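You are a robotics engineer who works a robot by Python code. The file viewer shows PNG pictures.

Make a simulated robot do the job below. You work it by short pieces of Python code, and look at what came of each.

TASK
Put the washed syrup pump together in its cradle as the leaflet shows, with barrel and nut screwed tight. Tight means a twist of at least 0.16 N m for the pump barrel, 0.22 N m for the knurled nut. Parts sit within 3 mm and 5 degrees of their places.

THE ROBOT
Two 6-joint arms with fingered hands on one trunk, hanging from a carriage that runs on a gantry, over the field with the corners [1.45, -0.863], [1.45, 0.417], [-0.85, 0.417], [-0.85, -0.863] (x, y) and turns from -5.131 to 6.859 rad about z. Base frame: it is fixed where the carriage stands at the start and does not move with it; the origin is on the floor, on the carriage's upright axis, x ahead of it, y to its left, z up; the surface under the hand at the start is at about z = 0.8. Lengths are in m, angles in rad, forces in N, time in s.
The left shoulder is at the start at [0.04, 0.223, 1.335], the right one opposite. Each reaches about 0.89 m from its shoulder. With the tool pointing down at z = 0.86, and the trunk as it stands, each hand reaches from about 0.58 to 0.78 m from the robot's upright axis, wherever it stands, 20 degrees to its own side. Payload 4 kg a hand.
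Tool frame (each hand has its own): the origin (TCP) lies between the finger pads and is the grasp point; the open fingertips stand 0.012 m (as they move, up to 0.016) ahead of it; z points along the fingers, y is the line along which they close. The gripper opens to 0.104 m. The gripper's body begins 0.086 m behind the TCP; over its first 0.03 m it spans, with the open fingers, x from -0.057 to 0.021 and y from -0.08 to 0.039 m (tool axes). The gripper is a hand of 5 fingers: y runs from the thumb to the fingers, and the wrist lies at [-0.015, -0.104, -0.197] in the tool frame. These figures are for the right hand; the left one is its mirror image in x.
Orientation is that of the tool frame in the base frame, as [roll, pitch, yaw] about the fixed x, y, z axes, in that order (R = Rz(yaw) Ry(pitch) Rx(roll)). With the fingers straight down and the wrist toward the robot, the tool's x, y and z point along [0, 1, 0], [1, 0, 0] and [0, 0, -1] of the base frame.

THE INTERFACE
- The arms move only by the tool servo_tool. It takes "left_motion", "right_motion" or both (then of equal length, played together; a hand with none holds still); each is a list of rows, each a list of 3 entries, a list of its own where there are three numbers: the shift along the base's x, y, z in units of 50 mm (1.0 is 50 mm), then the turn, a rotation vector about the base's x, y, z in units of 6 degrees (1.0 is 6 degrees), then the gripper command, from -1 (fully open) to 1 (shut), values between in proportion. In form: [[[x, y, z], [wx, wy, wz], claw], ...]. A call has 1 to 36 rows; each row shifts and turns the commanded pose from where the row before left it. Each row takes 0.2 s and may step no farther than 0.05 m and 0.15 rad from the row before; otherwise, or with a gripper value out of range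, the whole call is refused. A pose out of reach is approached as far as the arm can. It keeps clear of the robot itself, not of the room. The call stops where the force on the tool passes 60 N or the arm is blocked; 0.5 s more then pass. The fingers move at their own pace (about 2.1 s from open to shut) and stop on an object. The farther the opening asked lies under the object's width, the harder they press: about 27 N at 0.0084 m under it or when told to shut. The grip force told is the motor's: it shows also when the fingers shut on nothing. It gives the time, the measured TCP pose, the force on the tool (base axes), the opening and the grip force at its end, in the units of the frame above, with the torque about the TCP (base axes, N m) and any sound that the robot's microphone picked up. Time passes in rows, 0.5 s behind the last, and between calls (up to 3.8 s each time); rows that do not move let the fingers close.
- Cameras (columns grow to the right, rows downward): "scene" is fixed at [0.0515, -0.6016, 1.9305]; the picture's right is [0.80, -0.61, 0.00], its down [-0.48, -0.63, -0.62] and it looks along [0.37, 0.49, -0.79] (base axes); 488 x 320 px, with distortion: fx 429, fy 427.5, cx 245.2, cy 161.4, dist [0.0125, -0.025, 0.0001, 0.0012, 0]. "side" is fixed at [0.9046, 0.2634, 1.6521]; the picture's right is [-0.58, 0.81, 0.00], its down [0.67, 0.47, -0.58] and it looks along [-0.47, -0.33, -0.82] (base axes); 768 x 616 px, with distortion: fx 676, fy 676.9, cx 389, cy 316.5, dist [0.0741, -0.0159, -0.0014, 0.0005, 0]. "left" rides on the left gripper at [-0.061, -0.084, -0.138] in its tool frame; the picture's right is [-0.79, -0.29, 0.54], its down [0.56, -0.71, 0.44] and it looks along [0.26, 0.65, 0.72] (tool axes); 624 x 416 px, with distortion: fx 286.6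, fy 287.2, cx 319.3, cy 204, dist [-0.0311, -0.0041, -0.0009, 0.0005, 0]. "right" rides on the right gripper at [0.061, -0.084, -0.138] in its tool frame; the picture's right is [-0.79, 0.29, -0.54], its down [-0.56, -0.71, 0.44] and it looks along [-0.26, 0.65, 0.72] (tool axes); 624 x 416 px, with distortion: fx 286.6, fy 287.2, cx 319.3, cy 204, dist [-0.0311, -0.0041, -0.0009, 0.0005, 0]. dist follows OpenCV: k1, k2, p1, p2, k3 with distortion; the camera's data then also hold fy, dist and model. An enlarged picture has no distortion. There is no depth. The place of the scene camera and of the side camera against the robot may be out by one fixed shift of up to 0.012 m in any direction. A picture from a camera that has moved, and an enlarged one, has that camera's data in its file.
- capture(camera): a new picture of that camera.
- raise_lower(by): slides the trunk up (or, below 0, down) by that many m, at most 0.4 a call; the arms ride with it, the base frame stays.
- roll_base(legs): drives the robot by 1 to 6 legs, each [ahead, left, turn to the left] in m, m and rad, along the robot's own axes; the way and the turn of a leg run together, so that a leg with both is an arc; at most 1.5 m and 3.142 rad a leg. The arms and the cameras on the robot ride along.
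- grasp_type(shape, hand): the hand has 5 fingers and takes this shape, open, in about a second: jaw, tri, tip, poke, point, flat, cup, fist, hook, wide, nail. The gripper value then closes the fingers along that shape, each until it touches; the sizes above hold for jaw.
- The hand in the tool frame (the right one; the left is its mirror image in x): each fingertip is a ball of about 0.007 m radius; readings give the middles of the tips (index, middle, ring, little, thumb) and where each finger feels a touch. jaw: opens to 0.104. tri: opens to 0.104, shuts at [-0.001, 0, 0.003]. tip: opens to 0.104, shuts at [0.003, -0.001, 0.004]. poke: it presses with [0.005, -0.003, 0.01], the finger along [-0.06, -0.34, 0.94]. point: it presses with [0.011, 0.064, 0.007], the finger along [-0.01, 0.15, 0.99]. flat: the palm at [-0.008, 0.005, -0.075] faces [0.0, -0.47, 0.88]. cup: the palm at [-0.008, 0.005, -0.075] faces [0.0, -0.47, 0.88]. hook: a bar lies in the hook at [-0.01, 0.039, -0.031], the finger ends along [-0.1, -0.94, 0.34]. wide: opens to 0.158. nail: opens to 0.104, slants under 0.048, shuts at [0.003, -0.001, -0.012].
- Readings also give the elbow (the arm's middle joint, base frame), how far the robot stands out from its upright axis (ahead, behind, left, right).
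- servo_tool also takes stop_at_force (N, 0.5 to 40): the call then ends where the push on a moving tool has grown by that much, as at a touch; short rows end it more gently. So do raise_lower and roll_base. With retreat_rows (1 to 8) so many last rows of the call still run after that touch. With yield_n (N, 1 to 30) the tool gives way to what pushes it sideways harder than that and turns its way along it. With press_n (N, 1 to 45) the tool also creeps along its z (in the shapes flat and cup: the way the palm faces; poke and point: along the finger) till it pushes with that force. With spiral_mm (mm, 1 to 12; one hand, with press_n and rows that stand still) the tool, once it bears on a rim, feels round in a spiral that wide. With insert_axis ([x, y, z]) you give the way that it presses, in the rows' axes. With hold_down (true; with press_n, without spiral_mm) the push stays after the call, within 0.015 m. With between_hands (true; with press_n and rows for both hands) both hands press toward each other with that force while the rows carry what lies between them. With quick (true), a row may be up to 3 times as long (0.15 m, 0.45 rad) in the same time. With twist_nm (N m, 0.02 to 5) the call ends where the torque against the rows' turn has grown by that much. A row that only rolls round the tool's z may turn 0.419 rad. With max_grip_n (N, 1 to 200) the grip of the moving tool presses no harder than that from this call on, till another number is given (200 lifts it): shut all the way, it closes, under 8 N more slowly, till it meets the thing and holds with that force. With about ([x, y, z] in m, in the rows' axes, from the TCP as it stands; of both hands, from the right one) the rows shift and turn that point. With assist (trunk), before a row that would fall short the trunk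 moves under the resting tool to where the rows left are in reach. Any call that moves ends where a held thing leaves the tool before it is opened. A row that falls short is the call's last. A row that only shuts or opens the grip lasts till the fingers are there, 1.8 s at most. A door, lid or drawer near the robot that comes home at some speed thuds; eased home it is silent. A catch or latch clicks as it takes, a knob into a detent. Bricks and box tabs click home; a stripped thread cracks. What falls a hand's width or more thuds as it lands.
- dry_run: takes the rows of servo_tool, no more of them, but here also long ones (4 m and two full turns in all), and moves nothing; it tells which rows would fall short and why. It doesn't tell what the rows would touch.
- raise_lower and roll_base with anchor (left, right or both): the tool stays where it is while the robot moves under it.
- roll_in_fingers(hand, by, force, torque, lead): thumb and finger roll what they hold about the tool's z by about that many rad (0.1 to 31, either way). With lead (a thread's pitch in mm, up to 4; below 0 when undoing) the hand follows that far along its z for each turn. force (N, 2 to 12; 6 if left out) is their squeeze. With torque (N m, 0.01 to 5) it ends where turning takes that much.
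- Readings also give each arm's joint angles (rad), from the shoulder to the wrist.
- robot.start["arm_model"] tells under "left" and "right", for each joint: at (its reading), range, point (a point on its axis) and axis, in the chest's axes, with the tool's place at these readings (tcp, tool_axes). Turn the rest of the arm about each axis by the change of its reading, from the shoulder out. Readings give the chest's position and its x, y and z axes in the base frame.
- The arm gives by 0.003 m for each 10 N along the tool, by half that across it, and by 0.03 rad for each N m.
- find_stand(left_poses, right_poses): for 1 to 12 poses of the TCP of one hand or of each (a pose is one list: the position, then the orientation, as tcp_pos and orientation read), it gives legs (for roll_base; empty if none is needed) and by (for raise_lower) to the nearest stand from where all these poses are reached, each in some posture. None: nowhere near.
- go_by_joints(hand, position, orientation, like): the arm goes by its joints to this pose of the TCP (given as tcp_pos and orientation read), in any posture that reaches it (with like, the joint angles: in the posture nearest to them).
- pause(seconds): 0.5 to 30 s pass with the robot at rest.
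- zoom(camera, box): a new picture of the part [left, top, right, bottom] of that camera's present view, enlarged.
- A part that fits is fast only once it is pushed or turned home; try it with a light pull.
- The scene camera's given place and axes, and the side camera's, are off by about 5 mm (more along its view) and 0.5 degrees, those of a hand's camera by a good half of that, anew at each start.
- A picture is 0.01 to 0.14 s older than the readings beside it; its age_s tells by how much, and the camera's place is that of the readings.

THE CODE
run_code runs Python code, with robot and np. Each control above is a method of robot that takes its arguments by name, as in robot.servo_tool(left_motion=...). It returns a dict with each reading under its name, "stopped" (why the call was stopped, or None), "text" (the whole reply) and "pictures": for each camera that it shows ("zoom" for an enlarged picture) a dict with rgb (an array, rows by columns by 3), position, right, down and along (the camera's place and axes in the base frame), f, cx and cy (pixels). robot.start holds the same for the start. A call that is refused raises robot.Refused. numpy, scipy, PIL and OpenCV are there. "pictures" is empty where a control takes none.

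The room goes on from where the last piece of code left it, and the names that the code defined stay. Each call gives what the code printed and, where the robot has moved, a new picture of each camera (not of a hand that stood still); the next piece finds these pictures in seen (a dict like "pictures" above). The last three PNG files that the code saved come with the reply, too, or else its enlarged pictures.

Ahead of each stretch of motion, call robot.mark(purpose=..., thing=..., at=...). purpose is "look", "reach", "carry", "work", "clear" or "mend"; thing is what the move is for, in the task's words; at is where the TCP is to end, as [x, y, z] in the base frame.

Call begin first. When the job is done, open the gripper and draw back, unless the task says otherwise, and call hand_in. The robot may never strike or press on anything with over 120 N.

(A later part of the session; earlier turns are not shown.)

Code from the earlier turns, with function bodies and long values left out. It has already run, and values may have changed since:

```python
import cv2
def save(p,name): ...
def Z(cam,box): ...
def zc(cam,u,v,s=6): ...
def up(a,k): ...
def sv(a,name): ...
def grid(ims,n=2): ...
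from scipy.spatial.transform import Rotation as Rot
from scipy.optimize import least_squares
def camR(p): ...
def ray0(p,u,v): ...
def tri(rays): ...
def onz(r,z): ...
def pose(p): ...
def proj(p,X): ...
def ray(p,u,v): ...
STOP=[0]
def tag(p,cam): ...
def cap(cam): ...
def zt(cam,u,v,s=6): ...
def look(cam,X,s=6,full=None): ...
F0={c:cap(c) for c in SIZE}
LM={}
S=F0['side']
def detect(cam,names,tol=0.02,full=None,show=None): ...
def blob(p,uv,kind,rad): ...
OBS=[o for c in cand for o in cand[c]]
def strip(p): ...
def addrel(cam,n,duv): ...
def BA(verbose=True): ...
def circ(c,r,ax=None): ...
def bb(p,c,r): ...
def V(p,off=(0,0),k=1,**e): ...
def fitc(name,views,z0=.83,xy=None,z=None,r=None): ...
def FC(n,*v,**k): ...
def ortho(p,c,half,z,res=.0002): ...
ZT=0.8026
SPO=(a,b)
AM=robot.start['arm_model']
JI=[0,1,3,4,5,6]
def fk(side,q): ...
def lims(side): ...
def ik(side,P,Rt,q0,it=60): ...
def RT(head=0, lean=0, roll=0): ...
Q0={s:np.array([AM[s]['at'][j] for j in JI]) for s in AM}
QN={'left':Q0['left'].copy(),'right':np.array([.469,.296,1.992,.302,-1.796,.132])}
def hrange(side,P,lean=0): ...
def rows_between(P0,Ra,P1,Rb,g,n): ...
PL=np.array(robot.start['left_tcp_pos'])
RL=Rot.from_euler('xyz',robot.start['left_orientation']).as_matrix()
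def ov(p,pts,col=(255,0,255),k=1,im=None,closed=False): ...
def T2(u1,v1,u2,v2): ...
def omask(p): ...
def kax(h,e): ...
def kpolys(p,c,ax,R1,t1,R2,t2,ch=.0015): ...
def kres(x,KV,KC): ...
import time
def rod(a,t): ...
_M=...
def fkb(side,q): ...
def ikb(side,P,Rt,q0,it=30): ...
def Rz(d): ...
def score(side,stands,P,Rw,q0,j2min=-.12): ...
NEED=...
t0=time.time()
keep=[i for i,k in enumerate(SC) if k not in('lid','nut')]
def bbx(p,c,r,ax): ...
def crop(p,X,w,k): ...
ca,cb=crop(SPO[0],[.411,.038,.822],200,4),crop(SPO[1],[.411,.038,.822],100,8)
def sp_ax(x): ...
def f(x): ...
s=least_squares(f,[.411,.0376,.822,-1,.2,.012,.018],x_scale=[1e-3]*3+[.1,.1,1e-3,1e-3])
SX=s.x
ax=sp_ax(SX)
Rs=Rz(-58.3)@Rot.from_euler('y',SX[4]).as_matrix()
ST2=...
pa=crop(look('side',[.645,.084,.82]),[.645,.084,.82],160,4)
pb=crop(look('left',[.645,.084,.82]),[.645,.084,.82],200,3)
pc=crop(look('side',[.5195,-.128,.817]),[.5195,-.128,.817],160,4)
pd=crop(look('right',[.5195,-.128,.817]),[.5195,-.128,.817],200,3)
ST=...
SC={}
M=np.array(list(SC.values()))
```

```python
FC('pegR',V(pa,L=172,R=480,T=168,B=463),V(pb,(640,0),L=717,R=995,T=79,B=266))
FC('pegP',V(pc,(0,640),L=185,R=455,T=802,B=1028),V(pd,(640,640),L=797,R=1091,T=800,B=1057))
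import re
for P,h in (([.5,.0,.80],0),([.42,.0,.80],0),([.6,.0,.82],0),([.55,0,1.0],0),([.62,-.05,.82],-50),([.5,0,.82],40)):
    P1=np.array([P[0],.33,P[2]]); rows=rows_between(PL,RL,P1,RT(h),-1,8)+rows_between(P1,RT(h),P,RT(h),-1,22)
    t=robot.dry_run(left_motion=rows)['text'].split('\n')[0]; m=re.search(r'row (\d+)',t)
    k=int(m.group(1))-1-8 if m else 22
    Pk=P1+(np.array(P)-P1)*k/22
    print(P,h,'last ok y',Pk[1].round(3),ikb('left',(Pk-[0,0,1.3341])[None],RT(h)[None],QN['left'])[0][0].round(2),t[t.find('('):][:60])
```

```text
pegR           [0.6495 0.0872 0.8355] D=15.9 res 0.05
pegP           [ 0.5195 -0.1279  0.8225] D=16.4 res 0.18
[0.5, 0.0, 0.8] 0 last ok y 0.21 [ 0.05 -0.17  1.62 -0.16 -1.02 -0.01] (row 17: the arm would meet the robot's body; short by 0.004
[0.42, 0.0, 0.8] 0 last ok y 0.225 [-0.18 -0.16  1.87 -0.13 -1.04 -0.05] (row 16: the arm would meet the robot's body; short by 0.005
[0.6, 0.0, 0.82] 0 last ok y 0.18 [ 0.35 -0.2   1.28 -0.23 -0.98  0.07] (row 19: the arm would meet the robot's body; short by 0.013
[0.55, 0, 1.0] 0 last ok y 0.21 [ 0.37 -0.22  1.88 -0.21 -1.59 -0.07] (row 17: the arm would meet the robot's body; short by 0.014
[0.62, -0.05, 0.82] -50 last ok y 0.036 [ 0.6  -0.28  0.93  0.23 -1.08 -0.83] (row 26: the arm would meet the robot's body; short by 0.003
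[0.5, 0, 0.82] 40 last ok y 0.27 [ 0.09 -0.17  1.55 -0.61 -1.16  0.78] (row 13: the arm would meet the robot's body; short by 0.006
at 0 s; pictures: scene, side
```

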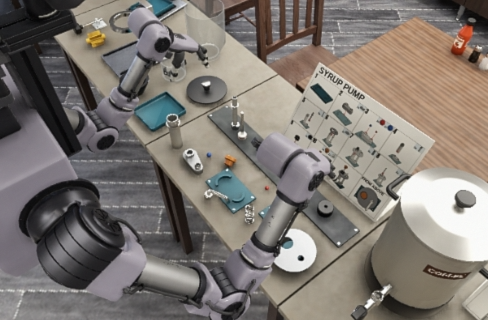

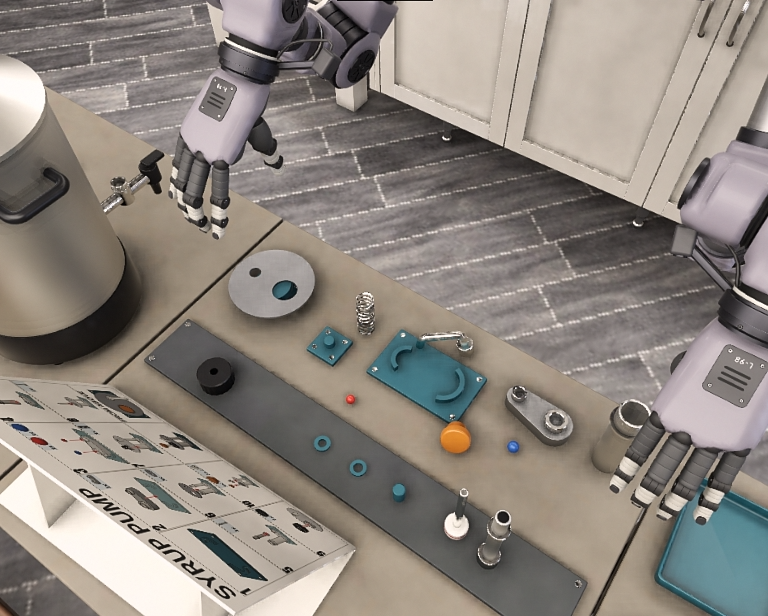

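```python
def score(side,stands,P,Rw,q0,j2min=None):
    st=np.array(stands,float); Rb=Rot.from_euler('z',st[:,2:3],degrees=True).as_matrix(); o=np.c_[st[:,:2],st[:,3]]
    q,e,pts=ikb(side,np.einsum('nji,nj->ni',Rb,np.array(P)-o),Rb.transpose(0,2,1)@Rw,q0); L=_M[side][5].copy(); L[2,0]=.4
    m=np.minimum(q-L[:,0],L[:,1]-q); m[:,1]=2*(q[:,1]+.17+.15*np.clip(q[:,0]-.1,0,.6))
    m=np.minimum(m.min(1),np.abs(q[:,4])-.15); m[e>1e-3]=-1
    return m,q,np.einsum('nij,nkj->nki',Rb,pts)+o[:,None]
for h in(-60,30): print(h,RT(h,0,15)[:,2])
NEED=dict(spout=([.41,.039,.815],[RT(32)]),spT=([.5195,-.128,.82],[RT(-65)]),spT2=([.5195,-.128,.82],[RT(-35,0,15)]),spP=([.479,-.017,1.0],[RT(-60,0,15)]),
 body=([.448,.185,.817],[RT(-7.6)]),bodyP=([.479,.027,.825],[RT(0)]),blue=([.505,.172,.815],[RT(-30),RT(0)]),red=([.573,-.048,.815],[RT(-40),RT(-15)]),
 barrel=([.4475,.278,.92],[RT(h) for h in(-20,10,40)]),barP=([.479,.043,.99],[RT(-10)]),barP2=([.479,.043,.95],[RT(-40)]),riser=([.649,.217,.94],[RT(-20),RT(20)]),risP=([.479,-.017,.99],[RT(20)]),
 lid=([.49,-.263,.826],[RT(-30),RT(-50),RT(-70)]),lidP=([.479,.017,1.0],[RT(-50)]),spring=([.461,-.105,.865],[RT(-30),RT(0)]),plunger=([.641,.167,.92],[RT(-20)]),pluP=([.479,.043,1.09],[RT(-20),RT(10)]),nut=([.658,-.22,.826],[RT(-50),RT(-30),RT(-10)]),
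 knob=([.547,.106,.823],[RT(-64,0,-30)]),knobP=([.479,.043,1.08],[RT(-64,0,34),RT(-30,0,34)]))
B3=np.array([(x,y,h) for x in np.arange(-.16,.05,.04) for y in np.arange(-.3,.03,.04) for h in(-15,-22,-30,-37,-45)])
ZS=(1.334,1.40,1.45)
ST=np.array([list(b)+[z] for b in B3 for z in ZS]); SC={}
for k,(P,Rs_) in NEED.items(): SC[k]=np.max([score('left',ST,P,R_,QN['left'])[0] for R_ in Rs_],0)
M=np.array(list(SC.values())); print(list(SC))
for i in np.argsort(-M.min(0)-.01*M.mean(0))[:6]: print(ST[i],M[:,i].round(2))
M2=M.reshape(len(M),-1,3).max(2); print()
for i in np.argsort(-M2.min(0)-.01*M2.mean(0))[:6]: print(B3[i],M2[:,i].round(2))
```

```text
-60 [ 0.2241  0.1294 -0.9659]
30 [-0.1294  0.2241 -0.9659]
['spout', 'spT', 'spT2', 'spP', 'body', 'bodyP', 'blue', 'red', 'barrel', 'barP', 'barP2', 'riser', 'risP', 'lid', 'lidP', 'spring', 'plunger', 'pluP', 'nut', 'knob', 'knobP']
[  0.    -0.06 -37.     1.45] [0.14 0.53 0.07 0.23 0.28 0.51 0.42 0.56 0.15 0.27 0.38 0.77 0.04 0.04 0.24 0.08 0.46 0.07 0.21 0.38 0.12]
[  0.    -0.02 -45.     1.45] [0.14 0.63 0.16 0.21 0.32 0.54 0.45 0.58 0.05 0.25 0.36 0.52 0.14 0.15 0.22 0.15 0.35 0.03 0.31 0.57 0.14]
[ -0.04  -0.02 -37.     1.4 ] [ 0.06  0.5   0.02  0.24  0.5   0.46  0.63  0.71  0.17  0.25  0.33  0.84 -0.01  0.06  0.23  0.02  0.66  0.08 -0.03  0.56  0.04]
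[  0.     0.02 -45.     1.45] [ 0.    0.48  0.06  0.26  0.4   0.37  0.53  0.54  0.21  0.29  0.36  0.67 -0.07  0.08  0.23 -0.    0.49  0.12 -0.02  0.65  0.01]
[  0.    -0.14 -22.     1.4 ] [ 0.15  0.39 -0.13  0.18  0.4   0.51  0.54  0.65  0.14  0.21  0.33  0.9  -0.1  -0.2   0.22 -0.03  0.76  0.06  0.33  0.17  0.09]
[  0.04  -0.1  -30.     1.45] [ 0.06  0.38 -0.11  0.17  0.23  0.41  0.37  0.61  0.15  0.22  0.33  0.81 -0.21 -0.19  0.19 -0.09  0.51  0.01  0.35  0.49 -0.18]

[ -0.08  -0.06 -37.  ] [0.4  0.82 0.3  0.42 0.42 0.78 0.58 0.86 0.35 0.44 0.55 0.91 0.44 0.33 0.44 0.39 0.6  0.25 0.37 0.55 0.31]
[ -0.08  -0.1  -30.  ] [0.38 0.72 0.23 0.46 0.46 0.73 0.68 0.9  0.53 0.49 0.6  0.91 0.36 0.25 0.49 0.32 0.8  0.3  0.28 0.24 0.34]
[ -0.08   0.02 -45.  ] [0.29 0.82 0.33 0.42 0.48 0.68 0.65 0.85 0.34 0.44 0.53 0.88 0.38 0.37 0.41 0.33 0.56 0.22 0.24 0.79 0.35]
[ -0.08  -0.1  -37.  ] [0.59 0.85 0.43 0.4  0.3  0.76 0.45 0.87 0.2  0.43 0.55 0.8  0.53 0.42 0.45 0.6  0.5  0.19 0.53 0.42 0.26]
[ -0.08  -0.02 -45.  ] [0.46 0.86 0.41 0.38 0.38 0.82 0.56 0.9  0.17 0.4  0.52 0.79 0.46 0.45 0.4  0.54 0.42 0.19 0.46 0.72 0.28]
[ -0.04   0.02 -45.  ] [0.15 0.68 0.19 0.34 0.41 0.56 0.58 0.82 0.27 0.36 0.44 0.81 0.17 0.24 0.31 0.17 0.51 0.19 0.54 0.85 0.21]
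at 0 s; pictures: none, as the robot has not moved
```

```python
print(list(NEED))
for b in([-.08,-.07,-36],[-.06,-.06,-37]):
  for z in(1.334,1.37,1.40,1.43,1.46):
    print(b,z,np.array([np.max([score('left',[b+[z]],P,R_,QN['left'])[0][0] for R_ in Rs_]) for k,(P,Rs_) in NEED.items()]).round(2))
b=np.array([-.07,-.065,-36.5])
for t in np.linspace(0,1,6):
    R=Rz(b[2]*t); o=np.r_[b[:2]*t,0]
    print(round(t,1),'left',o+R@[.544,.304,1.06],'right fingers',o+R@[.61,-.275,1.07], 'to urn axis',np.linalg.norm((o+R@[.61,-.275,1.07])[:2]-[.69,-.52]).round(3))
```

```text
['spout', 'spT', 'spT2', 'spP', 'body', 'bodyP', 'blue', 'red', 'barrel', 'barP', 'barP2', 'riser', 'risP', 'lid', 'lidP', 'spring', 'plunger', 'pluP', 'nut', 'knob', 'knobP']
[-0.08, -0.07, -36] 1.334 [ 0.42  0.82  0.25  0.16  0.3   0.63  0.59  0.86 -1.    0.16 -1.    0.87  0.19  0.26 -1.    0.4   0.61 -1.    0.38  0.51  0.11]
[-0.08, -0.07, -36] 1.37 [ 0.41  0.8   0.26  0.23  0.44  0.75  0.6   0.77 -1.    0.24  0.36  0.91  0.3   0.28  0.29  0.4   0.62  0.06  0.14  0.18  0.15]
[-0.08, -0.07, -36] 1.4 [ 0.41  0.77  0.27  0.3   0.41  0.79  0.54  0.68 -1.    0.31  0.43  0.9   0.39  0.29  0.33  0.39  0.61  0.15 -1.   -1.    0.2 ]
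[-0.08, -0.07, -36] 1.43 [ 0.41  0.75  0.29  0.37  0.35  0.7   0.46  0.59  0.25  0.39  0.5   0.84  0.46  0.31  0.4   0.39  0.58  0.21 -1.   -1.    0.26]
[-0.08, -0.07, -36] 1.46 [ 0.41  0.7   0.31  0.44  0.28  0.6   0.38  0.5   0.4   0.48  0.59  0.77  0.46  0.34  0.47  0.38  0.54  0.27 -1.   -1.    0.33]
[-0.06, -0.06, -37] 1.334 [ 0.31  0.77  0.18  0.1   0.24  0.58  0.52  0.87 -1.    0.1  -1.    0.74  0.19  0.18 -1.    0.29  0.47 -1.    0.51  0.69  0.06]
[-0.06, -0.06, -37] 1.37 [ 0.31  0.74  0.2   0.17  0.38  0.7   0.6   0.77 -1.    0.18  0.3   0.86  0.3   0.2  -1.    0.3   0.56  0.    0.32  0.5   0.11]
[-0.06, -0.06, -37] 1.4 [ 0.32  0.71  0.21  0.24  0.42  0.73  0.55  0.69 -1.    0.26  0.37  0.91  0.36  0.22  0.27  0.3   0.57  0.1   0.07  0.21  0.16]
[-0.06, -0.06, -37] 1.43 [ 0.33  0.69  0.22  0.31  0.36  0.69  0.47  0.6   0.18  0.34  0.45  0.86  0.36  0.24  0.34  0.31  0.55  0.16 -1.   -1.    0.22]
[-0.06, -0.06, -37] 1.46 [ 0.34  0.68  0.24  0.39  0.28  0.61  0.39  0.51  0.34  0.43  0.53  0.79  0.36  0.27  0.41  0.31  0.52  0.22 -1.   -1.    0.29]
0.0 left [0.544 0.304 1.06 ] right fingers [ 0.61  -0.275  1.07 ] to urn axis 0.258
0.2 left [0.5642 0.2194 1.06  ] right fingers [ 0.5561 -0.3633  1.07  ] to urn axis 0.206
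0.4 left [0.5751 0.1311 1.06  ] right fingers [ 0.493  -0.4459  1.07  ] to urn axis 0.21
0.6 left [0.5761 0.0402 1.06  ] right fingers [ 0.4214 -0.5217  1.07  ] to urn axis 0.269
0.8 left [ 0.5672 -0.052   1.06  ] right fingers [ 0.3423 -0.5896  1.07  ] to urn axis 0.355
1.0 left [ 0.5481 -0.1442  1.06  ] right fingers [ 0.2568 -0.6489  1.07  ] to urn axis 0.452
at 0 s; pictures: none, as the robot has not moved
```

```python
ST=np.array([(x,y,h,z) for x in np.arange(-.16,.07,.03) for y in np.arange(-.36,.0,.04) for h in(-5,-12,-19,-26,-33,-40) for z in(1.36,1.40,1.44)])
SC={}
for k,(P,Rs_) in NEED.items():
    v=[]
    for R_ in Rs_:
        m,q,_=score('left',ST,P,R_,QN['left']); v.append(np.minimum(m,1.3-q[:,1]))
    SC[k]=np.max(v,0)
g1=['spout','spT','body','bodyP','blue','red','barrel','barP','barP2','riser','risP']; g2=[k for k in NEED if k not in g1]
for g in(g1,g2,g1+g2):
    M=np.array([SC[k] for k in g]); print(g)
    for i in np.argsort(-M.min(0)-.1*M.mean(0))[:6]: print(ST[i].round(2),M[:,i].round(2))
```

```text
['spout', 'spT', 'body', 'bodyP', 'blue', 'red', 'barrel', 'barP', 'barP2', 'riser', 'risP']
[ 0.02 -0.32 -5.    1.44] [0.64 0.62 0.42 0.58 0.5  0.69 0.47 0.49 0.59 0.47 0.49]
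[-0.01 -0.32 -5.    1.4 ] [0.71 0.66 0.5  0.7  0.59 0.72 0.42 0.48 0.57 0.41 0.49]
[ -0.07  -0.24 -12.     1.4 ] [0.52 0.62 0.51 0.72 0.69 0.64 0.47 0.53 0.69 0.4  0.4 ]
[ -0.13  -0.12 -26.     1.4 ] [0.46 0.59 0.49 0.74 0.56 0.53 0.4  0.55 0.67 0.55 0.47]
[ -0.13  -0.16 -19.     1.36] [0.42 0.65 0.62 0.71 0.68 0.61 0.43 0.56 0.69 0.44 0.39]
[ -0.1  -0.2 -19.    1.4] [0.58 0.7  0.46 0.72 0.62 0.61 0.37 0.53 0.62 0.46 0.52]
['spT2', 'spP', 'lid', 'lidP', 'spring', 'plunger', 'pluP', 'nut', 'knob', 'knobP']
[ -0.04  -0.08 -33.     1.4 ] [0.09 0.21 0.08 0.24 0.18 0.42 0.08 0.22 0.3  0.14]
[ -0.01  -0.04 -40.     1.44] [0.11 0.22 0.1  0.23 0.12 0.4  0.06 0.23 0.49 0.15]
[ -0.04  -0.04 -40.     1.4 ] [0.17 0.18 0.18 0.19 0.23 0.27 0.04 0.29 0.53 0.12]
[ -0.01  -0.08 -33.     1.44] [0.04 0.24 0.01 0.26 0.08 0.49 0.09 0.15 0.2  0.16]
[ -0.01  -0.08 -33.     1.4 ] [-0.01  0.14 -0.04  0.17  0.05  0.36  0.01  0.45  0.59  0.07]
[ -0.07  -0.04 -40.     1.4 ] [ 0.27  0.26  0.3   0.22  0.36  0.33  0.1  -0.1   0.23  0.18]
['spout', 'spT', 'body', 'bodyP', 'blue', 'red', 'barrel', 'barP', 'barP2', 'riser', 'risP', 'spT2', 'spP', 'lid', 'lidP', 'spring', 'plunger', 'pluP', 'nut', 'knob', 'knobP']
[ -0.01  -0.04 -40.     1.44] [0.15 0.58 0.33 0.53 0.46 0.59 0.1  0.25 0.36 0.41 0.1  0.11 0.22 0.1  0.23 0.12 0.4  0.06 0.23 0.49 0.15]
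[ -0.01  -0.08 -33.     1.44] [0.17 0.51 0.31 0.53 0.44 0.61 0.2  0.28 0.38 0.53 0.05 0.04 0.24 0.01 0.26 0.08 0.49 0.09 0.15 0.2  0.16]
[  0.02  -0.08 -33.     1.44] [ 0.07  0.44  0.28  0.44  0.43  0.62  0.12  0.22  0.32  0.49 -0.13 -0.05  0.18 -0.11  0.19 -0.04  0.47  0.02  0.4   0.52 -0.08]
[  0.02  -0.04 -40.     1.44] [ 0.03  0.49  0.32  0.43  0.46  0.58  0.06  0.2   0.3   0.37 -0.1   0.01  0.16 -0.03  0.16 -0.02  0.38  0.01  0.45  0.57 -0.13]
[  0.02  -0.12 -26.     1.44] [ 0.12  0.39  0.28  0.46  0.42  0.64  0.24  0.25  0.36  0.6  -0.13 -0.1   0.21 -0.17  0.23 -0.04  0.56  0.05  0.32  0.19  0.  ]
[ -0.04  -0.04 -33.     1.4 ] [ 0.05  0.45  0.51  0.43  0.63  0.67  0.29  0.27  0.35  0.58 -0.07 -0.04  0.26 -0.01  0.25 -0.03  0.53  0.11 -0.23  0.44  0.01]
at 0 s; pictures: none, as the robot has not moved
```

```python
ST_={'r':robot.start,'g':-1.0}
def upd(r,show=True):
    ST_['r']=r; STOP[0]+=1
    if show:
        P,R=cur(); h=np.degrees(np.arctan2(R[1,1],R[0,1]))
        print('t',r['clock'],'stopped',r['stopped'],'| P',P,'head %.1f'%h,'z',R[:,2].round(3),'F',r['left_force'],'T',r['left_torque'],'w',r['left_width'],'gf',r['left_finger_force'])
        known=('clock','left_tcp','left_ori','left_force:','left_torque:','left_width','left_finger_f','left_shape','left_joint','left_elbow','right_','trunk travel','robot x','stands out','chest','left_fingertips')
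        for l in r['text'].split('\n'):
            if not l.startswith(known): print('   ',l)
    return r
def cur():
    r=ST_['r']; return np.array(r['left_tcp_pos'],float),Rot.from_euler('xyz',r['left_orientation']).as_matrix()
robot.mark(purpose='reach',thing='spout',at=[.41,.04,.82])
r=upd(robot.raise_lower(by=0.066))
# one arc: chord (-0.10,-0.20), turn -19 degrees
th=np.radians(-19); A=np.array([[np.sin(th),-(1-np.cos(th))],[1-np.cos(th),np.sin(th)]])/th
leg=np.linalg.solve(A,[-.10,-.20]); print(leg)
r=upd(robot.roll_base(legs=[[float(leg[0]),float(leg[1]),float(th)]]))
r=upd(robot.grasp_type(shape='tri',hand='left')); print(r['text'])
```

```text
t 1.4 stopped None | P [0.5434 0.3039 1.126 ] head 0.0 z [-0.004 -0.    -1.   ] F [0.8, 1.0, 0.7] T [0.02, -0.04, -0.01] w 0.1038 gf 0.1
[-0.0659 -0.2147]
t 3.4 stopped None | P [ 0.5126 -0.0893  1.1268] head -18.3 z [-0.002  0.    -1.   ] F [0.0, 0.6, 0.3] T [-0.01, 0.01, 0.01] w 0.1038 gf 0.0
t 4.3 stopped None | P [ 0.5123 -0.0898  1.1269] head -18.3 z [-0.002  0.    -1.   ] F [1.0, 0.0, 0.0] T [0.02, 0.02, 0.02] w 0.1039 gf 0.0
clock: 4.3
left_tcp_pos: [0.5123, -0.0898, 1.1269]
left_orientation: [-3.14, 0.0, 1.252]
left_force: [1.0, 0.0, 0.0]
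left_torque: [0.02, 0.02, 0.02]
left_width: 0.1039
left_finger_force: 0.0
left_shape: tri
left_fingertips: [[-0.0117, 0.058, 0.0033], [0.0104, 0.0592, 0.0039], [0.0258, -0.0065, -0.052], [0.0414, -0.0109, -0.0559], [0.0002, -0.0594, 0.0017]]
left_joint angles: [0.445, 0.134, 0.0, 1.995, 0.133, -1.791, 0.056]
left_elbow: [0.1888, -0.0188, 1.104]
right_tcp_pos: [0.3395, -0.5791, 1.1371]
right_orientation: [3.14, -0.006, 1.247]
right_force: [-0.1, 0.5, 0.4]
right_torque: [0.01, 0.01, 0.02]
right_width: 0.1035
right_finger_force: 0.1
right_shape: jaw
right_fingertips: [[0.0106, 0.0585, 0.0026], [-0.0099, 0.059, 0.0036], [-0.0315, 0.0583, -0.0001], [-0.0549, 0.0545, -0.0176], [-0.0004, -0.0591, 0.0016]]
right_joint angles: [0.469, 0.295, 0.0, 1.993, -2.84, 1.796, -3.009]
right_elbow: [0.0027, -0.5802, 1.1192]
trunk travel left (down, up): [-0.734, 0.066]
robot x, y, heading: [-0.1018, -0.2071, -0.319]
stands out: [0.62, 0.094, 0.365, 0.385]
chest position: [-0.0998, -0.2063, 1.4006]
chest axes: [[0.9495, -0.3138, 0.0], [0.3138, 0.9495, 0.0], [0.0, 0.0, 1.0]]
at 4 s; pictures: scene, right, left, side
```

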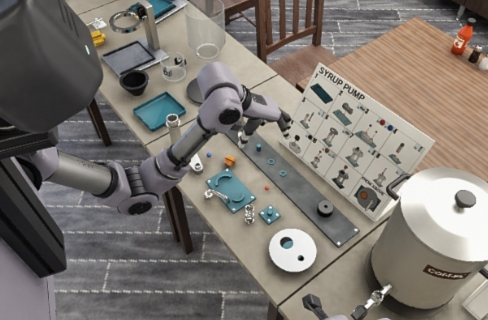

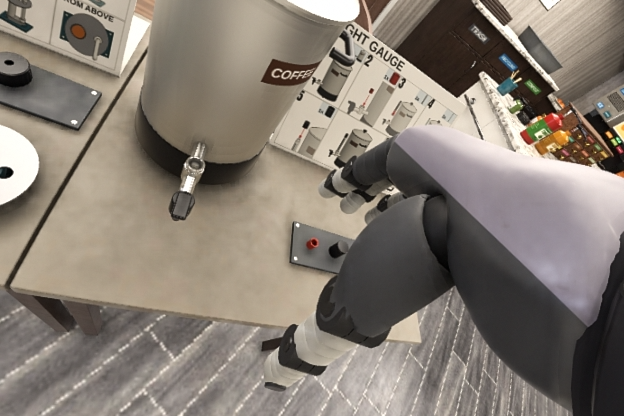

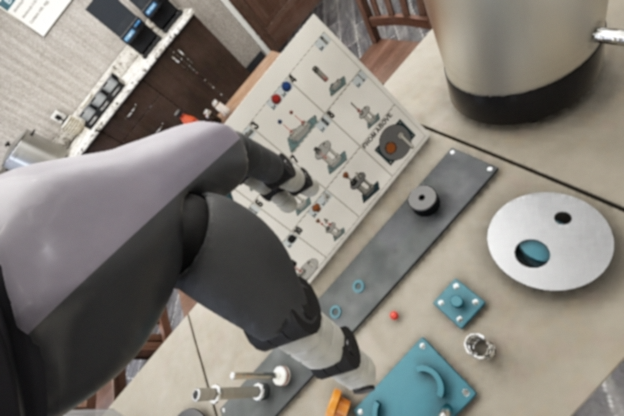

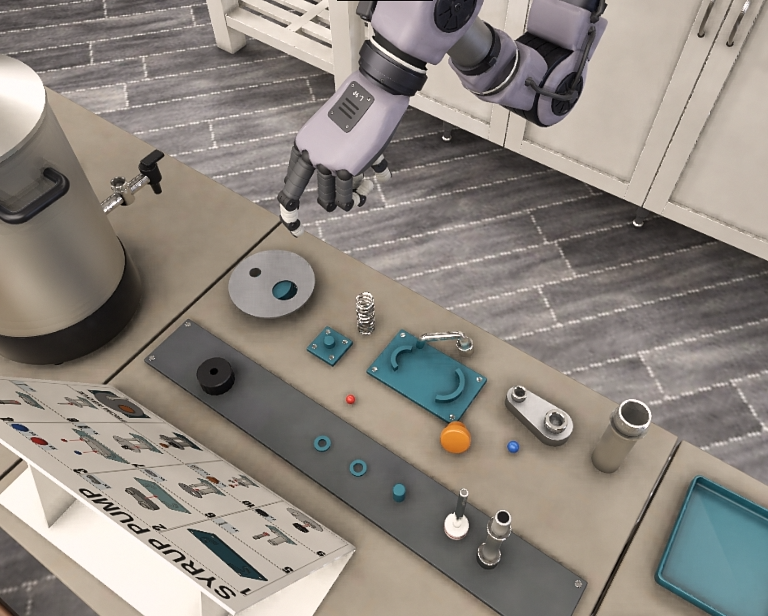

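```python
def calib(cams=('left',),tol=.004,names=None,verbose=False,name='cal.png'):
    sh=[]; n0=len(OBS)
    for c in cams: OBS.extend(detect(c,names or [n for n in LM if LM[n].get('on',True)],tol=tol,show=sh))
    for n,p,uv in OBS[n0:]:
        dep=(LM[n]['X']-pose(p)[0])@pose(p)[1][:,2]; print(p['cam'][:2],n,((uv-proj(p,LM[n]['X']))*dep/p['f']*1000).round(1),end='; ')
    print()
    if sh and name: sv(grid(sh,10),name)
    BA(verbose)
OLD={n:LM[n]['X'].copy() for n in LM}
calib(('left','right','scene'),tol=.008,verbose=True)
P,R=cur()
sv(grid([look('side',P+R@[0.01,0,-.05],4),up(look('scene',P+R@[0,0,-.05],5)['rgb'],1.57)]),'a.png')
q=look('scene',[.8,-.28,.87],6); 
sv(grid([zt('left',395,143,6),zt('right',85,30,5)]),'b.png')
```

```text
le c1 [2.3 1.5]; le c2 [2.8 1.8]; le c4 [2.4 2.2]; le p1 [2.3 1. ]; le p2 [2.4 1. ]; le p3 [2.3 1.2]; le p4 [2.2 1.2]; le r1 [ 1.7 -0.4]; le r2 [ 2.  -0.2]; le red [2.2 1.4]; ri r1 [2.  0.4]; ri r2 [1.9 0. ]; sc c1 [ 0.1 -0. ]; sc c2 [0.  0.1]; sc c3 [0.1 0.2]; sc c4 [-0. -0.]; sc p1 [-0. -0.]; sc p2 [ 0.1 -0.1]; sc p3 [ 0.2 -0.2]; sc p4 [-0.1 -0. ]; sc r1 [-0.2 -0.1]; sc r2 [-0.  -0.1]; sc red [-0.1 -0. ]; sc blue [-0.1  0.1]; 
cost 15.7 n 60 shift [ 1.2673 -3.3403 -1.8914]
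scene [ 3.2283  4.1214 -3.1547 -4.3642  6.2571  4.4137]
side [-3.6318  1.5917 -0.1838 -2.7877 -3.3166  4.6016]
left [ 0.5199  0.5068  0.7308 -1.114   0.4756  2.7385]
right [-0.473  -1.1688 -2.4172  0.9268 -0.8622 -0.6223]
('left', 0) [ 0.1027  0.1993 -0.185  -0.9538  0.5535  0.0123]
('left', 3) [-0.0739 -0.1712  0.198   0.7755 -0.4774  0.4258]
('right', 0) [ 0.045  -0.1528  0.0117  0.3439  0.3296  0.2876]
('right', 3) [-0.0711  0.0881 -0.0546 -0.1956 -0.4675 -0.3872]
c1 [ 0.515  -0.0483  0.8103] [1.8 1.3 2.2]
c2 [ 0.4429 -0.0483  0.8103] [1.7 1.3 2.2]
c3 [0.4429 0.0838 0.8103] [1.8 1.3 2.2]
c4 [0.515  0.0838 0.8102] [1.8 1.3 2.2]
p1 [ 0.5351 -0.1434  0.8103] [1.9 1.4 2.2]
p2 [ 0.503  -0.1435  0.8103] [1.8 1.3 2.2]
p3 [ 0.503  -0.1114  0.8104] [1.8 1.3 2.2]
p4 [ 0.5351 -0.1114  0.8103] [1.9 1.3 2.2]
r1 [ 0.6854 -0.3236  0.8106] [2.2 1.7 2.2]
r2 [ 0.6133 -0.3235  0.8106] [2.1 1.6 2.2]
r3 [0.6132 0.3192 0.8106] [2.  1.6 2.2]
red [ 0.5732 -0.0477  0.8078] [1.9 1.4 2.2]
blue [0.5051 0.1734 0.8095] [1.8 1.4 2.2]
r4 [0.6852 0.3192 0.8106] [2.2 1.7 2.2]
resid mm rms 0.1 [('r3', 'scene', None, np.float64(0.32)), ('r1', 'left', ('left', 3), np.float64(0.22)), ('p3', 'scene', None, np.float64(0.2)), ('red', 'scene', None, np.float64(0.17)), ('c4', 'scene', None, np.float64(0.17))]
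at 4 s; pictures: cal.png, a.png, b.png
```

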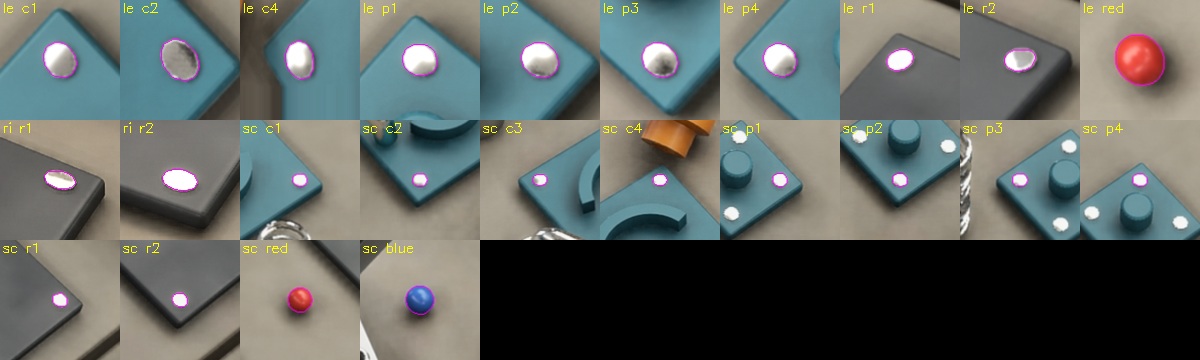

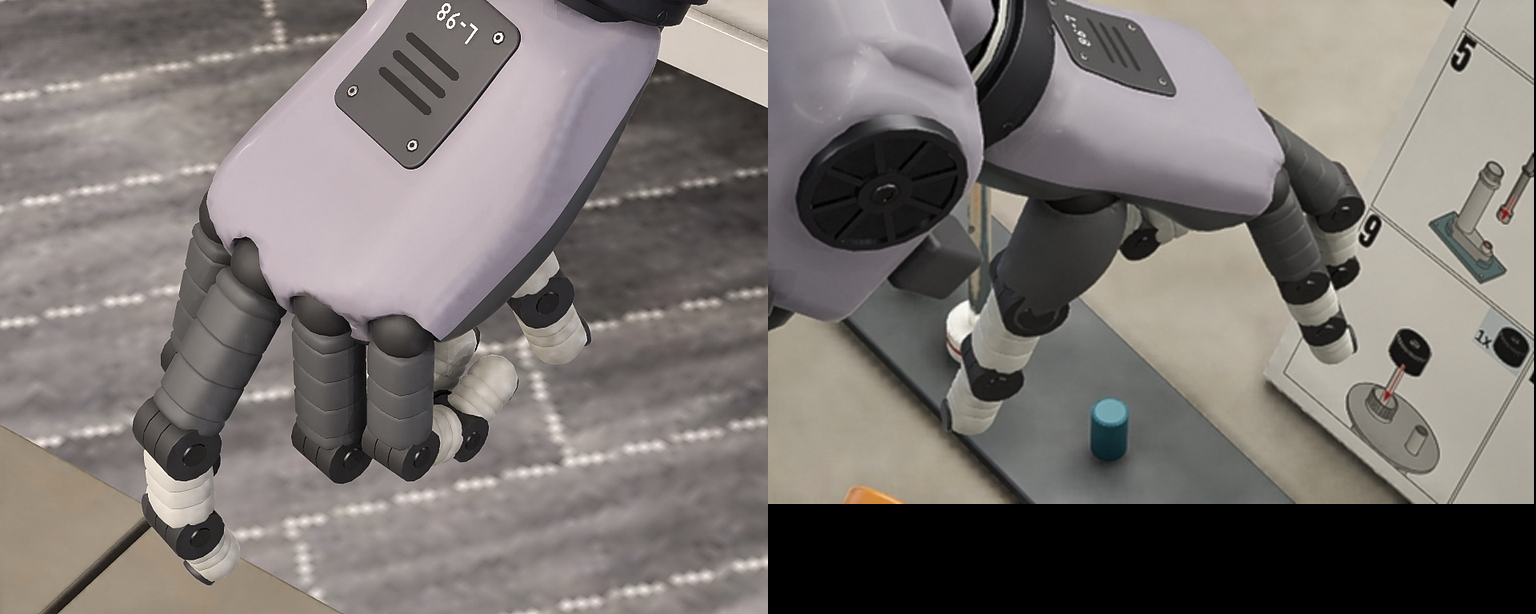

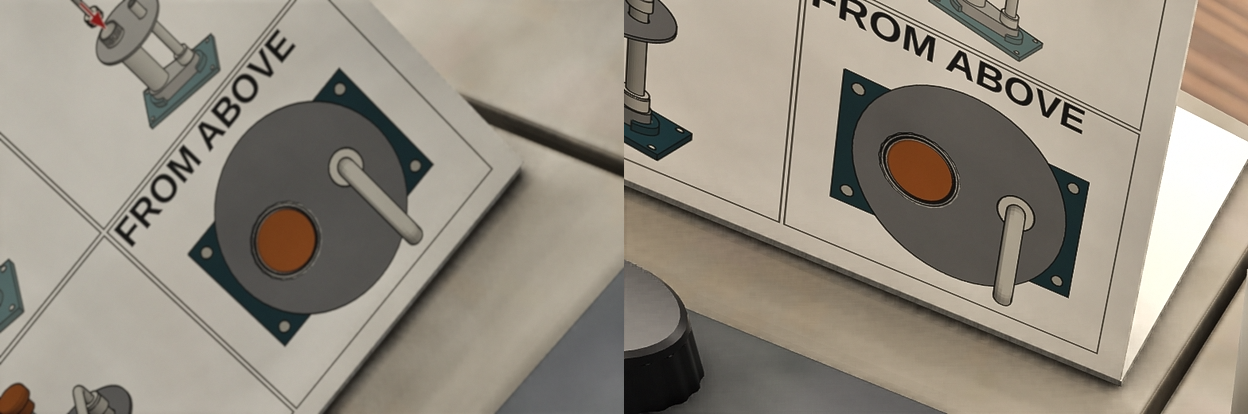

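```python
H,_=cv2.findHomography(np.float32([[205,252],[339,89],[415,166],[285,326]]),np.float32([[-66,36],[66,36],[66,-36],[-66,-36]]))
print(cv2.perspectiveTransform(np.float32([[[346,166],[412,235],[285,241]]]),H))
H2,_=cv2.findHomography(np.float32([[859,89],[1074,188],[1057,281],[847,190]]),np.float32([[-66,36],[66,36],[66,-36],[-66,-36]]))
print(cv2.perspectiveTransform(np.float32([[[1016,214],[1004,296],[919,169]]]),H2))
def simfit():
    ns=[n for n in OLD if n not in('red','blue')]; A=np.array([OLD[n] for n in ns]); B=np.array([LM[n]['X'] for n in ns])
    a,b=A.mean(0),B.mean(0); U,Sv,Vt=np.linalg.svd((B-b).T@(A-a)); D=np.diag([1,1,np.sign(np.linalg.det(U@Vt))]); R=U@D@Vt; s=(Sv*np.diag(D)).sum()/((A-a)**2).sum()
    return s,R,a,b
def W(X):
    s,R,a,b=simfit(); return s*(np.asarray(X,float)[...,:3]-a)@R.T+b
print(simfit()[0],W([.4794,.0169,.8114]))
P,R=cur(); ps=look('side',P+R@[0.01,0,-.05],4); pc_=look('scene',P+R@[0,0,-.05],5)
def onx(p,u,v,x):
    o,d=ray(p,u,v); o=(o-P)@R; d=d@R; return (o+d*(x-o[0])/d[0])*1000
for n,u,v,x in[('idx mcp',1277,192,-.012),('idx pip',1303,280,-.012),('idx dip',1322,325,-.012),('idx tip',1335,345,-.0117),('th base',1075,215,0),('th mcp',1035,310,0),('th ip',995,380,0),('th tip',972,412,0),('mid pip',1338,205,.0104),('mid dip',1338,265,.0104),('heel',985,185,-.01),('palm',1200,228,-.015)]:
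    print(n,onx(pc_,(u-768)/1.57,v/1.57,x).round(0))
for n,u,v,x in[('mid mcp',245,262,.0104),('mid pip',180,440,.0104),('mid dip',187,530,.0104),('mid tip',215,563,.0104),('ring mcp',318,315,.029),('ring pip',332,455,.029),('lit mcp',397,335,.047),('lit pip',403,452,.046),('lit dip',460,430,.044),('lit tip',495,380,.0414),('th tip',560,335,0)]:
    print(n,onx(ps,u,v,x).round(0))
sv(np.zeros((8,8,3)),'a.png')
```

```text
[[[ 34.4766   0.1848]
  [ 32.8295 -64.4145]
  [-26.7385   0.0338]]]
[[[ 34.0801  -0.6659]
  [ 35.1459 -63.9049]
  [-26.5615   0.5019]]]
1.002415753787537 [0.479  0.0177 0.8103]
idx mcp [-12.  33. -78.]
idx pip [-12.  44. -35.]
idx dip [-12.  53. -11.]
idx tip [-12.  58.   1.]
th base [  0. -27. -77.]
th mcp [  0. -39. -39.]
th ip [  0. -52. -11.]
th tip [  0. -59.   1.]
mid pip [ 10.  65. -38.]
mid dip [ 10.  68. -10.]
heel [ -10.  -59. -110.]
palm [-15.   7. -74.]
mid mcp [ 10.  37. -85.]
mid pip [ 10.  62. -41.]
mid dip [ 10.  65. -10.]
mid tip [10. 58.  7.]
ring mcp [ 29.  30. -78.]
ring pip [ 29.  30. -31.]
lit mcp [ 47.  19. -79.]
lit pip [ 46.  20. -40.]
lit dip [ 44.   1. -35.]
lit tip [ 41. -12. -42.]
th tip [  0. -62.   2.]
at 4 s; pictures: a.png
```

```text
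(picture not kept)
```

```python
def gw(w): return float(np.clip(1-2*w/.104,-1,1))
def plan(wps,P0=None,Ra=None,vp=.04,vr=.13,acc=.34,blend=.04,g0=None):
    """wps: (P,R[,g]); rounded corners, smooth speed; returns poses, one a row"""
    if P0 is None: P0,Ra=cur()
    g0=ST_['g'] if g0 is None else g0
    N=[np.r_[P0,0,0,0,g0]]
    for w in wps: N.append(np.r_[w[0],Rot.from_matrix(w[1]@Ra.T).as_rotvec(),w[2] if len(w)>2 else N[-1][6]])
    N=np.array(N); pts=[N[0]]
    for i in range(1,len(N)-1):
        a,b,c=N[i-1],N[i],N[i+1]; la,lc=np.linalg.norm((a-b)[:3])+1e-9,np.linalg.norm((c-b)[:3])+1e-9
        p0=b+(a-b)*min(.45,blend/la); p2=b+(c-b)*min(.45,blend/lc)
        pts+=list(np.linspace(pts[-1],p0,20)[1:])+[(1-t)**2*p0+2*t*(1-t)*b+t*t*p2 for t in np.linspace(0,1,20)[1:]]
    pts+=list(np.linspace(pts[-1],N[-1],20)[1:]); pts=np.array(pts); d=np.diff(pts,axis=0)
    s=np.r_[0,np.cumsum(np.maximum(np.linalg.norm(d[:,:3],axis=1)/vp,np.linalg.norm(d[:,3:6],axis=1)/vr)+1e-9)]
    n=1
    while True:
        v=np.minimum(1,acc*np.minimum(np.arange(1,n+1),np.arange(n,0,-1)))
        if v.sum()>=s[-1]: break
        n+=1
    u=np.cumsum(v)/v.sum()*s[-1]; Q=np.stack([np.interp(u,s,pts[:,k]) for k in range(7)],1)
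    return [(P0,Ra,g0)]+[(q[:3],Rot.from_rotvec(q[3:6]).as_matrix()@Ra,float(np.clip(q[6],-1,1))) for q in Q]
def torows(pl): return [[((b[0]-a[0])/.05).tolist(),(Rot.from_matrix(b[1]@a[1].T).as_rotvec()/np.radians(6)).tolist(),b[2]] for a,b in zip(pl[:-1],pl[1:])]
def dry(rows):
    t=robot.dry_run(left_motion=rows)['text'].split('\n')[0]; return t
def run(rows,check=True,**k):
    if check:
        t=dry(rows)
        if 'fall short' in t and 'would fall short' in t and 'none' not in t.lower().split('(')[0]: raise RuntimeError(t)
    r=robot.servo_tool(left_motion=rows,**k); ST_['g']=rows[-1][2]; return upd(r)
def hand_spheres(w,shape='tri'):
    t=w/.104; L=lambda a,b:np.array(a)*(1-t)+np.array(b)*t
    ch=[[([0,-27,-77],17),(L([0,-20,-35],[0,-39,-39]),12),(L([0,-15,-10],[0,-52,-11]),9),(L([0,-8,3],[0,-59.4,2]),7.5)],
        [([-12,33,-78],11),(L([-10,30,-30],[-12,44,-35]),10),(L([-8,18,-8],[-12,53,-11]),9),(L([-6,7,4],[-11.7,58,3.3]),7.5)],
        [([29,30,-78],11),([29,30,-31],10),([28,5,-29],9),([26,-6.5,-52],8)],[([47,19,-79],11),([46,20,-38],10),([44,1,-35],9),([41,-11,-56],8)],
        [([-61,-84,-138],24),([-30,-80,-160],10)],[([15,-70,-150],42),([15,-104,-197],48)]]
    ch.append([([10,37,-85],11),(L([10,42,-36],[10,63,-40]),10),(L([10,22,-11],[10,66,-10]),9),(L([10,7,4],[10.4,59,4]),7.5)] if shape!='tip' else [([10,37,-85],11),([10,36,-32],10),([10,9,-28],9),([10,-4,-50],8)])
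    for x in(-6,18,42): ch.append([([x,20,-88],17),([x,-45,-128],24)])
    out=[]
    for c in ch:
        for (a,ra),(b,rb) in zip(c[:-1],c[1:]):
            for s in np.linspace(0,1,6): out.append(np.r_[np.array(a)*(1-s)+np.array(b)*s,ra*(1-s)+rb*s]/1000)
    return np.array(out)
OB=dict(barrel=('c',.4475,.278,.023,.80,.937),riser=('c',.649,.217,.0135,.80,.955),plunger=('c',.641,.167,.006,.8,.931),spring=('c',.4607,-.1045,.013,.8,.877),lid=('c',.4897,-.2627,.066,.80,.829),nut=('c',.658,-.22,.025,.8,.836),
  knob=('c',.543,.105,.024,.8,.844),blue=('c',.5053,.1721,.008,.8,.819),red=('c',.5734,-.0483,.0065,.8,.816),pegR=('c',.6495,.087,.008,.8,.836),bodyA=('c',.4504,.2022,.024,.8,.837),bodyB=('c',.4424,.1425,.016,.8,.837),
  cradle=('b',.4354,.5234,-.057,.091,.8106),rack=('b',.605,.693,-.332,.326,.8106),pegplate=('b',.4955,.5435,-.152,-.104,.8106),table=('b',.366,1.,-1.,1.,.8026),urn=('c',.69,-.52,.16,.8,1.25),leaflet=('b',.73,.9,-.34,.09,.86))
def clear(pl,skip=(),shape='tri',w=None,top=3):
    res={}
    for i,(P,R,g) in enumerate(pl):
        Sx=hand_spheres((1-g)/2*.104 if w is None else w,shape); X=P+Sx[:,:3]@R.T-(W([.48,0,.81])-[.48,0,.81])
        for n,o in OB.items():
            if n in skip: continue
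            if o[0]=='c': d=np.c_[np.hypot(X[:,0]-o[1],X[:,1]-o[2])-o[3],np.maximum(X[:,2]-o[5],o[4]-X[:,2])]
            else: d=np.c_[np.maximum(o[1]-X[:,0],X[:,0]-o[2]),np.maximum(o[3]-X[:,1],X[:,1]-o[4]),X[:,2]-o[5]]
            c=(np.linalg.norm(np.maximum(d,0),axis=1)+np.minimum(d.max(1),0)-Sx[:,3]).min()
            if n not in res or c<res[n][0]: res[n]=(c,i)
    return [(n,round(1000*c,1),i) for n,(c,i) in sorted(res.items(),key=lambda kv:kv[1][0])[:top]]
Rg=Rs@RT(116); Pg=W(SX[:3]-Rs[:,2]*.003)
print('grasp',Pg,clear([(Pg,Rg,gw(.034))]))
pl=plan([(Pg+Rs[:,2]*.09,Rg,gw(.036)),(Pg+Rs[:,2]*.035,Rg,gw(.036))]); rows=torows(pl); print(len(rows),clear(pl),dry(rows))
```

```text
grasp [0.41   0.0387 0.819 ] [('cradle', np.float64(1.4), 0), ('table', np.float64(5.1), 0), ('spring', np.float64(37.7), 0)]
14 [('cradle', np.float64(33.4), 14), ('table', np.float64(39.2), 14), ('bodyB', np.float64(61.3), 14)] every row is in reach
at 4 s; pictures: scene, side
```

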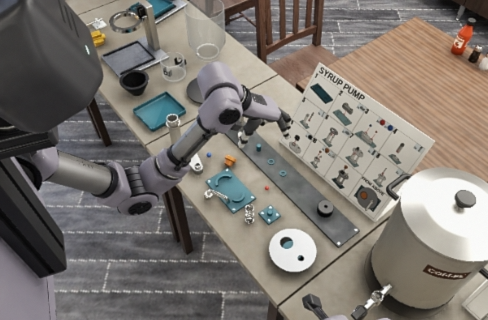

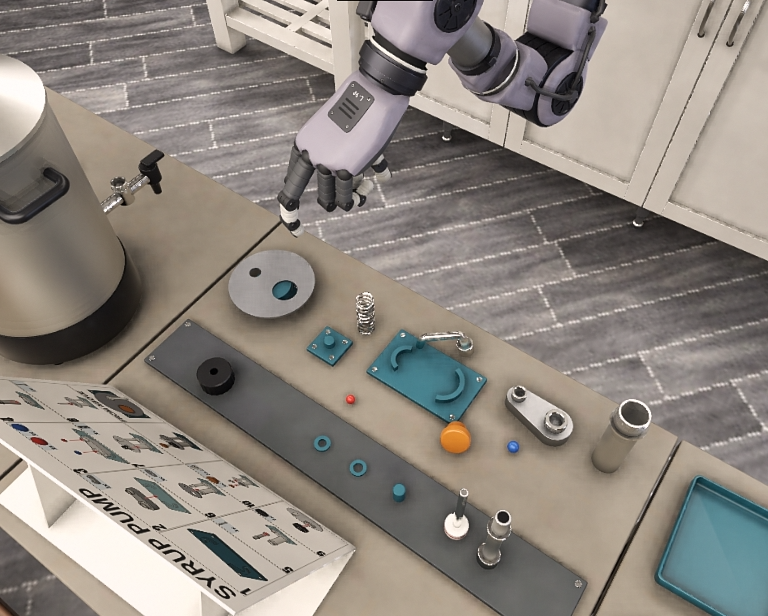

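```python
def dryposes(ps):
    P0,Ra=cur(); pl=[(P0,Ra,0)]+[(np.array(p),R,0) for p,R in ps]; return dry(torows(pl))
print(dryposes([(Pg+[0,0,.08],Rg),(Pg,Rg),(Pg+[0,0,.1],Rg),([.52,-.128,.9],RT(-45)),([.52,-.128,.82],RT(-45))]))
def run(rows,check=True,**k):
    if check:
        t=dry(rows)
        if 'every row is in reach' not in t: raise RuntimeError(t)
    r=robot.servo_tool(left_motion=rows,**k); ST_['g']=rows[-1][2]; return upd(r)
def mark(p,t,at): robot.mark(purpose=p,thing=t,at=[round(float(a),4) for a in at])
mark('reach','spout',Pg)
r=run(rows); print(pl[-1][0],r['left_fingertips'])
calib(('left',),verbose=True)
```

```text
every row is in reach
t 7.6 stopped None | P [0.4163 0.0326 0.8502] head 57.1 z [-0.113  0.182 -0.977] F [-0.2, 0.1, 1.0] T [0.03, -0.02, 0.01] w 0.0353 gf 0.1
    left joints allow a turn about the tool's z of: [3.491, -1.396]
[0.4139 0.0324 0.8532] [[-0.009, 0.0234, 0.0043], [0.0104, 0.0239, 0.0043], [0.0261, -0.0075, -0.0549], [0.0417, -0.01, -0.0614], [-0.0003, -0.0246, 0.0032]]
le c1 [-0.7  0.1]; le c2 [-0.6  0.2]; le c3 [-0.6  0.5]; le c4 [-0.8  0.2]; le blue [-0.8  0.5]; 
cost 16.9 n 65 shift [ 1.185  -3.3699 -1.9258]
scene [ 3.1465  4.1002 -2.9069 -4.4247  6.2461  4.4104]
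side [-3.6706  1.4507  0.2411 -2.3979 -3.2949  4.4869]
left [ 0.8805  0.3693  0.3839 -0.9393  0.3748  3.3927]
right [-0.3403 -1.0284 -2.6855  0.9401 -0.898  -0.5788]
('left', 0) [ 0.1202  0.1972 -0.2181 -1.0226  0.6323 -0.0708]
('left', 3) [-0.1102 -0.1771  0.1803  0.6359 -0.7357  0.1709]
('left', 4) [0.0387 0.0004 0.0446 0.2364 0.1633 0.4427]
('right', 0) [ 0.0573 -0.1363  0.0132  0.3034  0.3668  0.2726]
('right', 3) [-0.0761  0.0794 -0.0609 -0.153  -0.5105 -0.3652]
c1 [ 0.5147 -0.0485  0.8108] [0.7 0.7 1.5]
c2 [ 0.4426 -0.0485  0.8107] [0.7 0.6 1.5]
c3 [0.4426 0.0834 0.8107] [0.7 0.7 1.5]
c4 [0.5147 0.0836 0.8108] [0.7 0.7 1.5]
p1 [ 0.5348 -0.1436  0.8108] [0.7 0.7 1.5]
p2 [ 0.5027 -0.1436  0.8108] [0.7 0.7 1.5]
p3 [ 0.5027 -0.1115  0.8108] [0.7 0.7 1.5]
p4 [ 0.5348 -0.1115  0.8108] [0.7 0.7 1.5]
r1 [ 0.685  -0.3236  0.811 ] [0.9 0.9 1.6]
r2 [ 0.6129 -0.3236  0.8111] [0.8 0.9 1.6]
r3 [0.6128 0.3188 0.811 ] [0.9 0.9 1.6]
red [ 0.5729 -0.0479  0.8083] [0.7 0.7 1.5]
blue [0.5048 0.173  0.8099] [0.8 0.7 1.5]
r4 [0.6848 0.3187 0.811 ] [1.1 1.  1.6]
resid mm rms 0.09 [('r3', 'scene', None, np.float64(0.32)), ('r1', 'left', ('left', 3), np.float64(0.21)), ('p3', 'scene', None, np.float64(0.19)), ('c3', 'scene', None, np.float64(0.18)), ('red', 'scene', None, np.float64(0.17))]
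at 8 s; pictures: scene, left, side, cal.png
```

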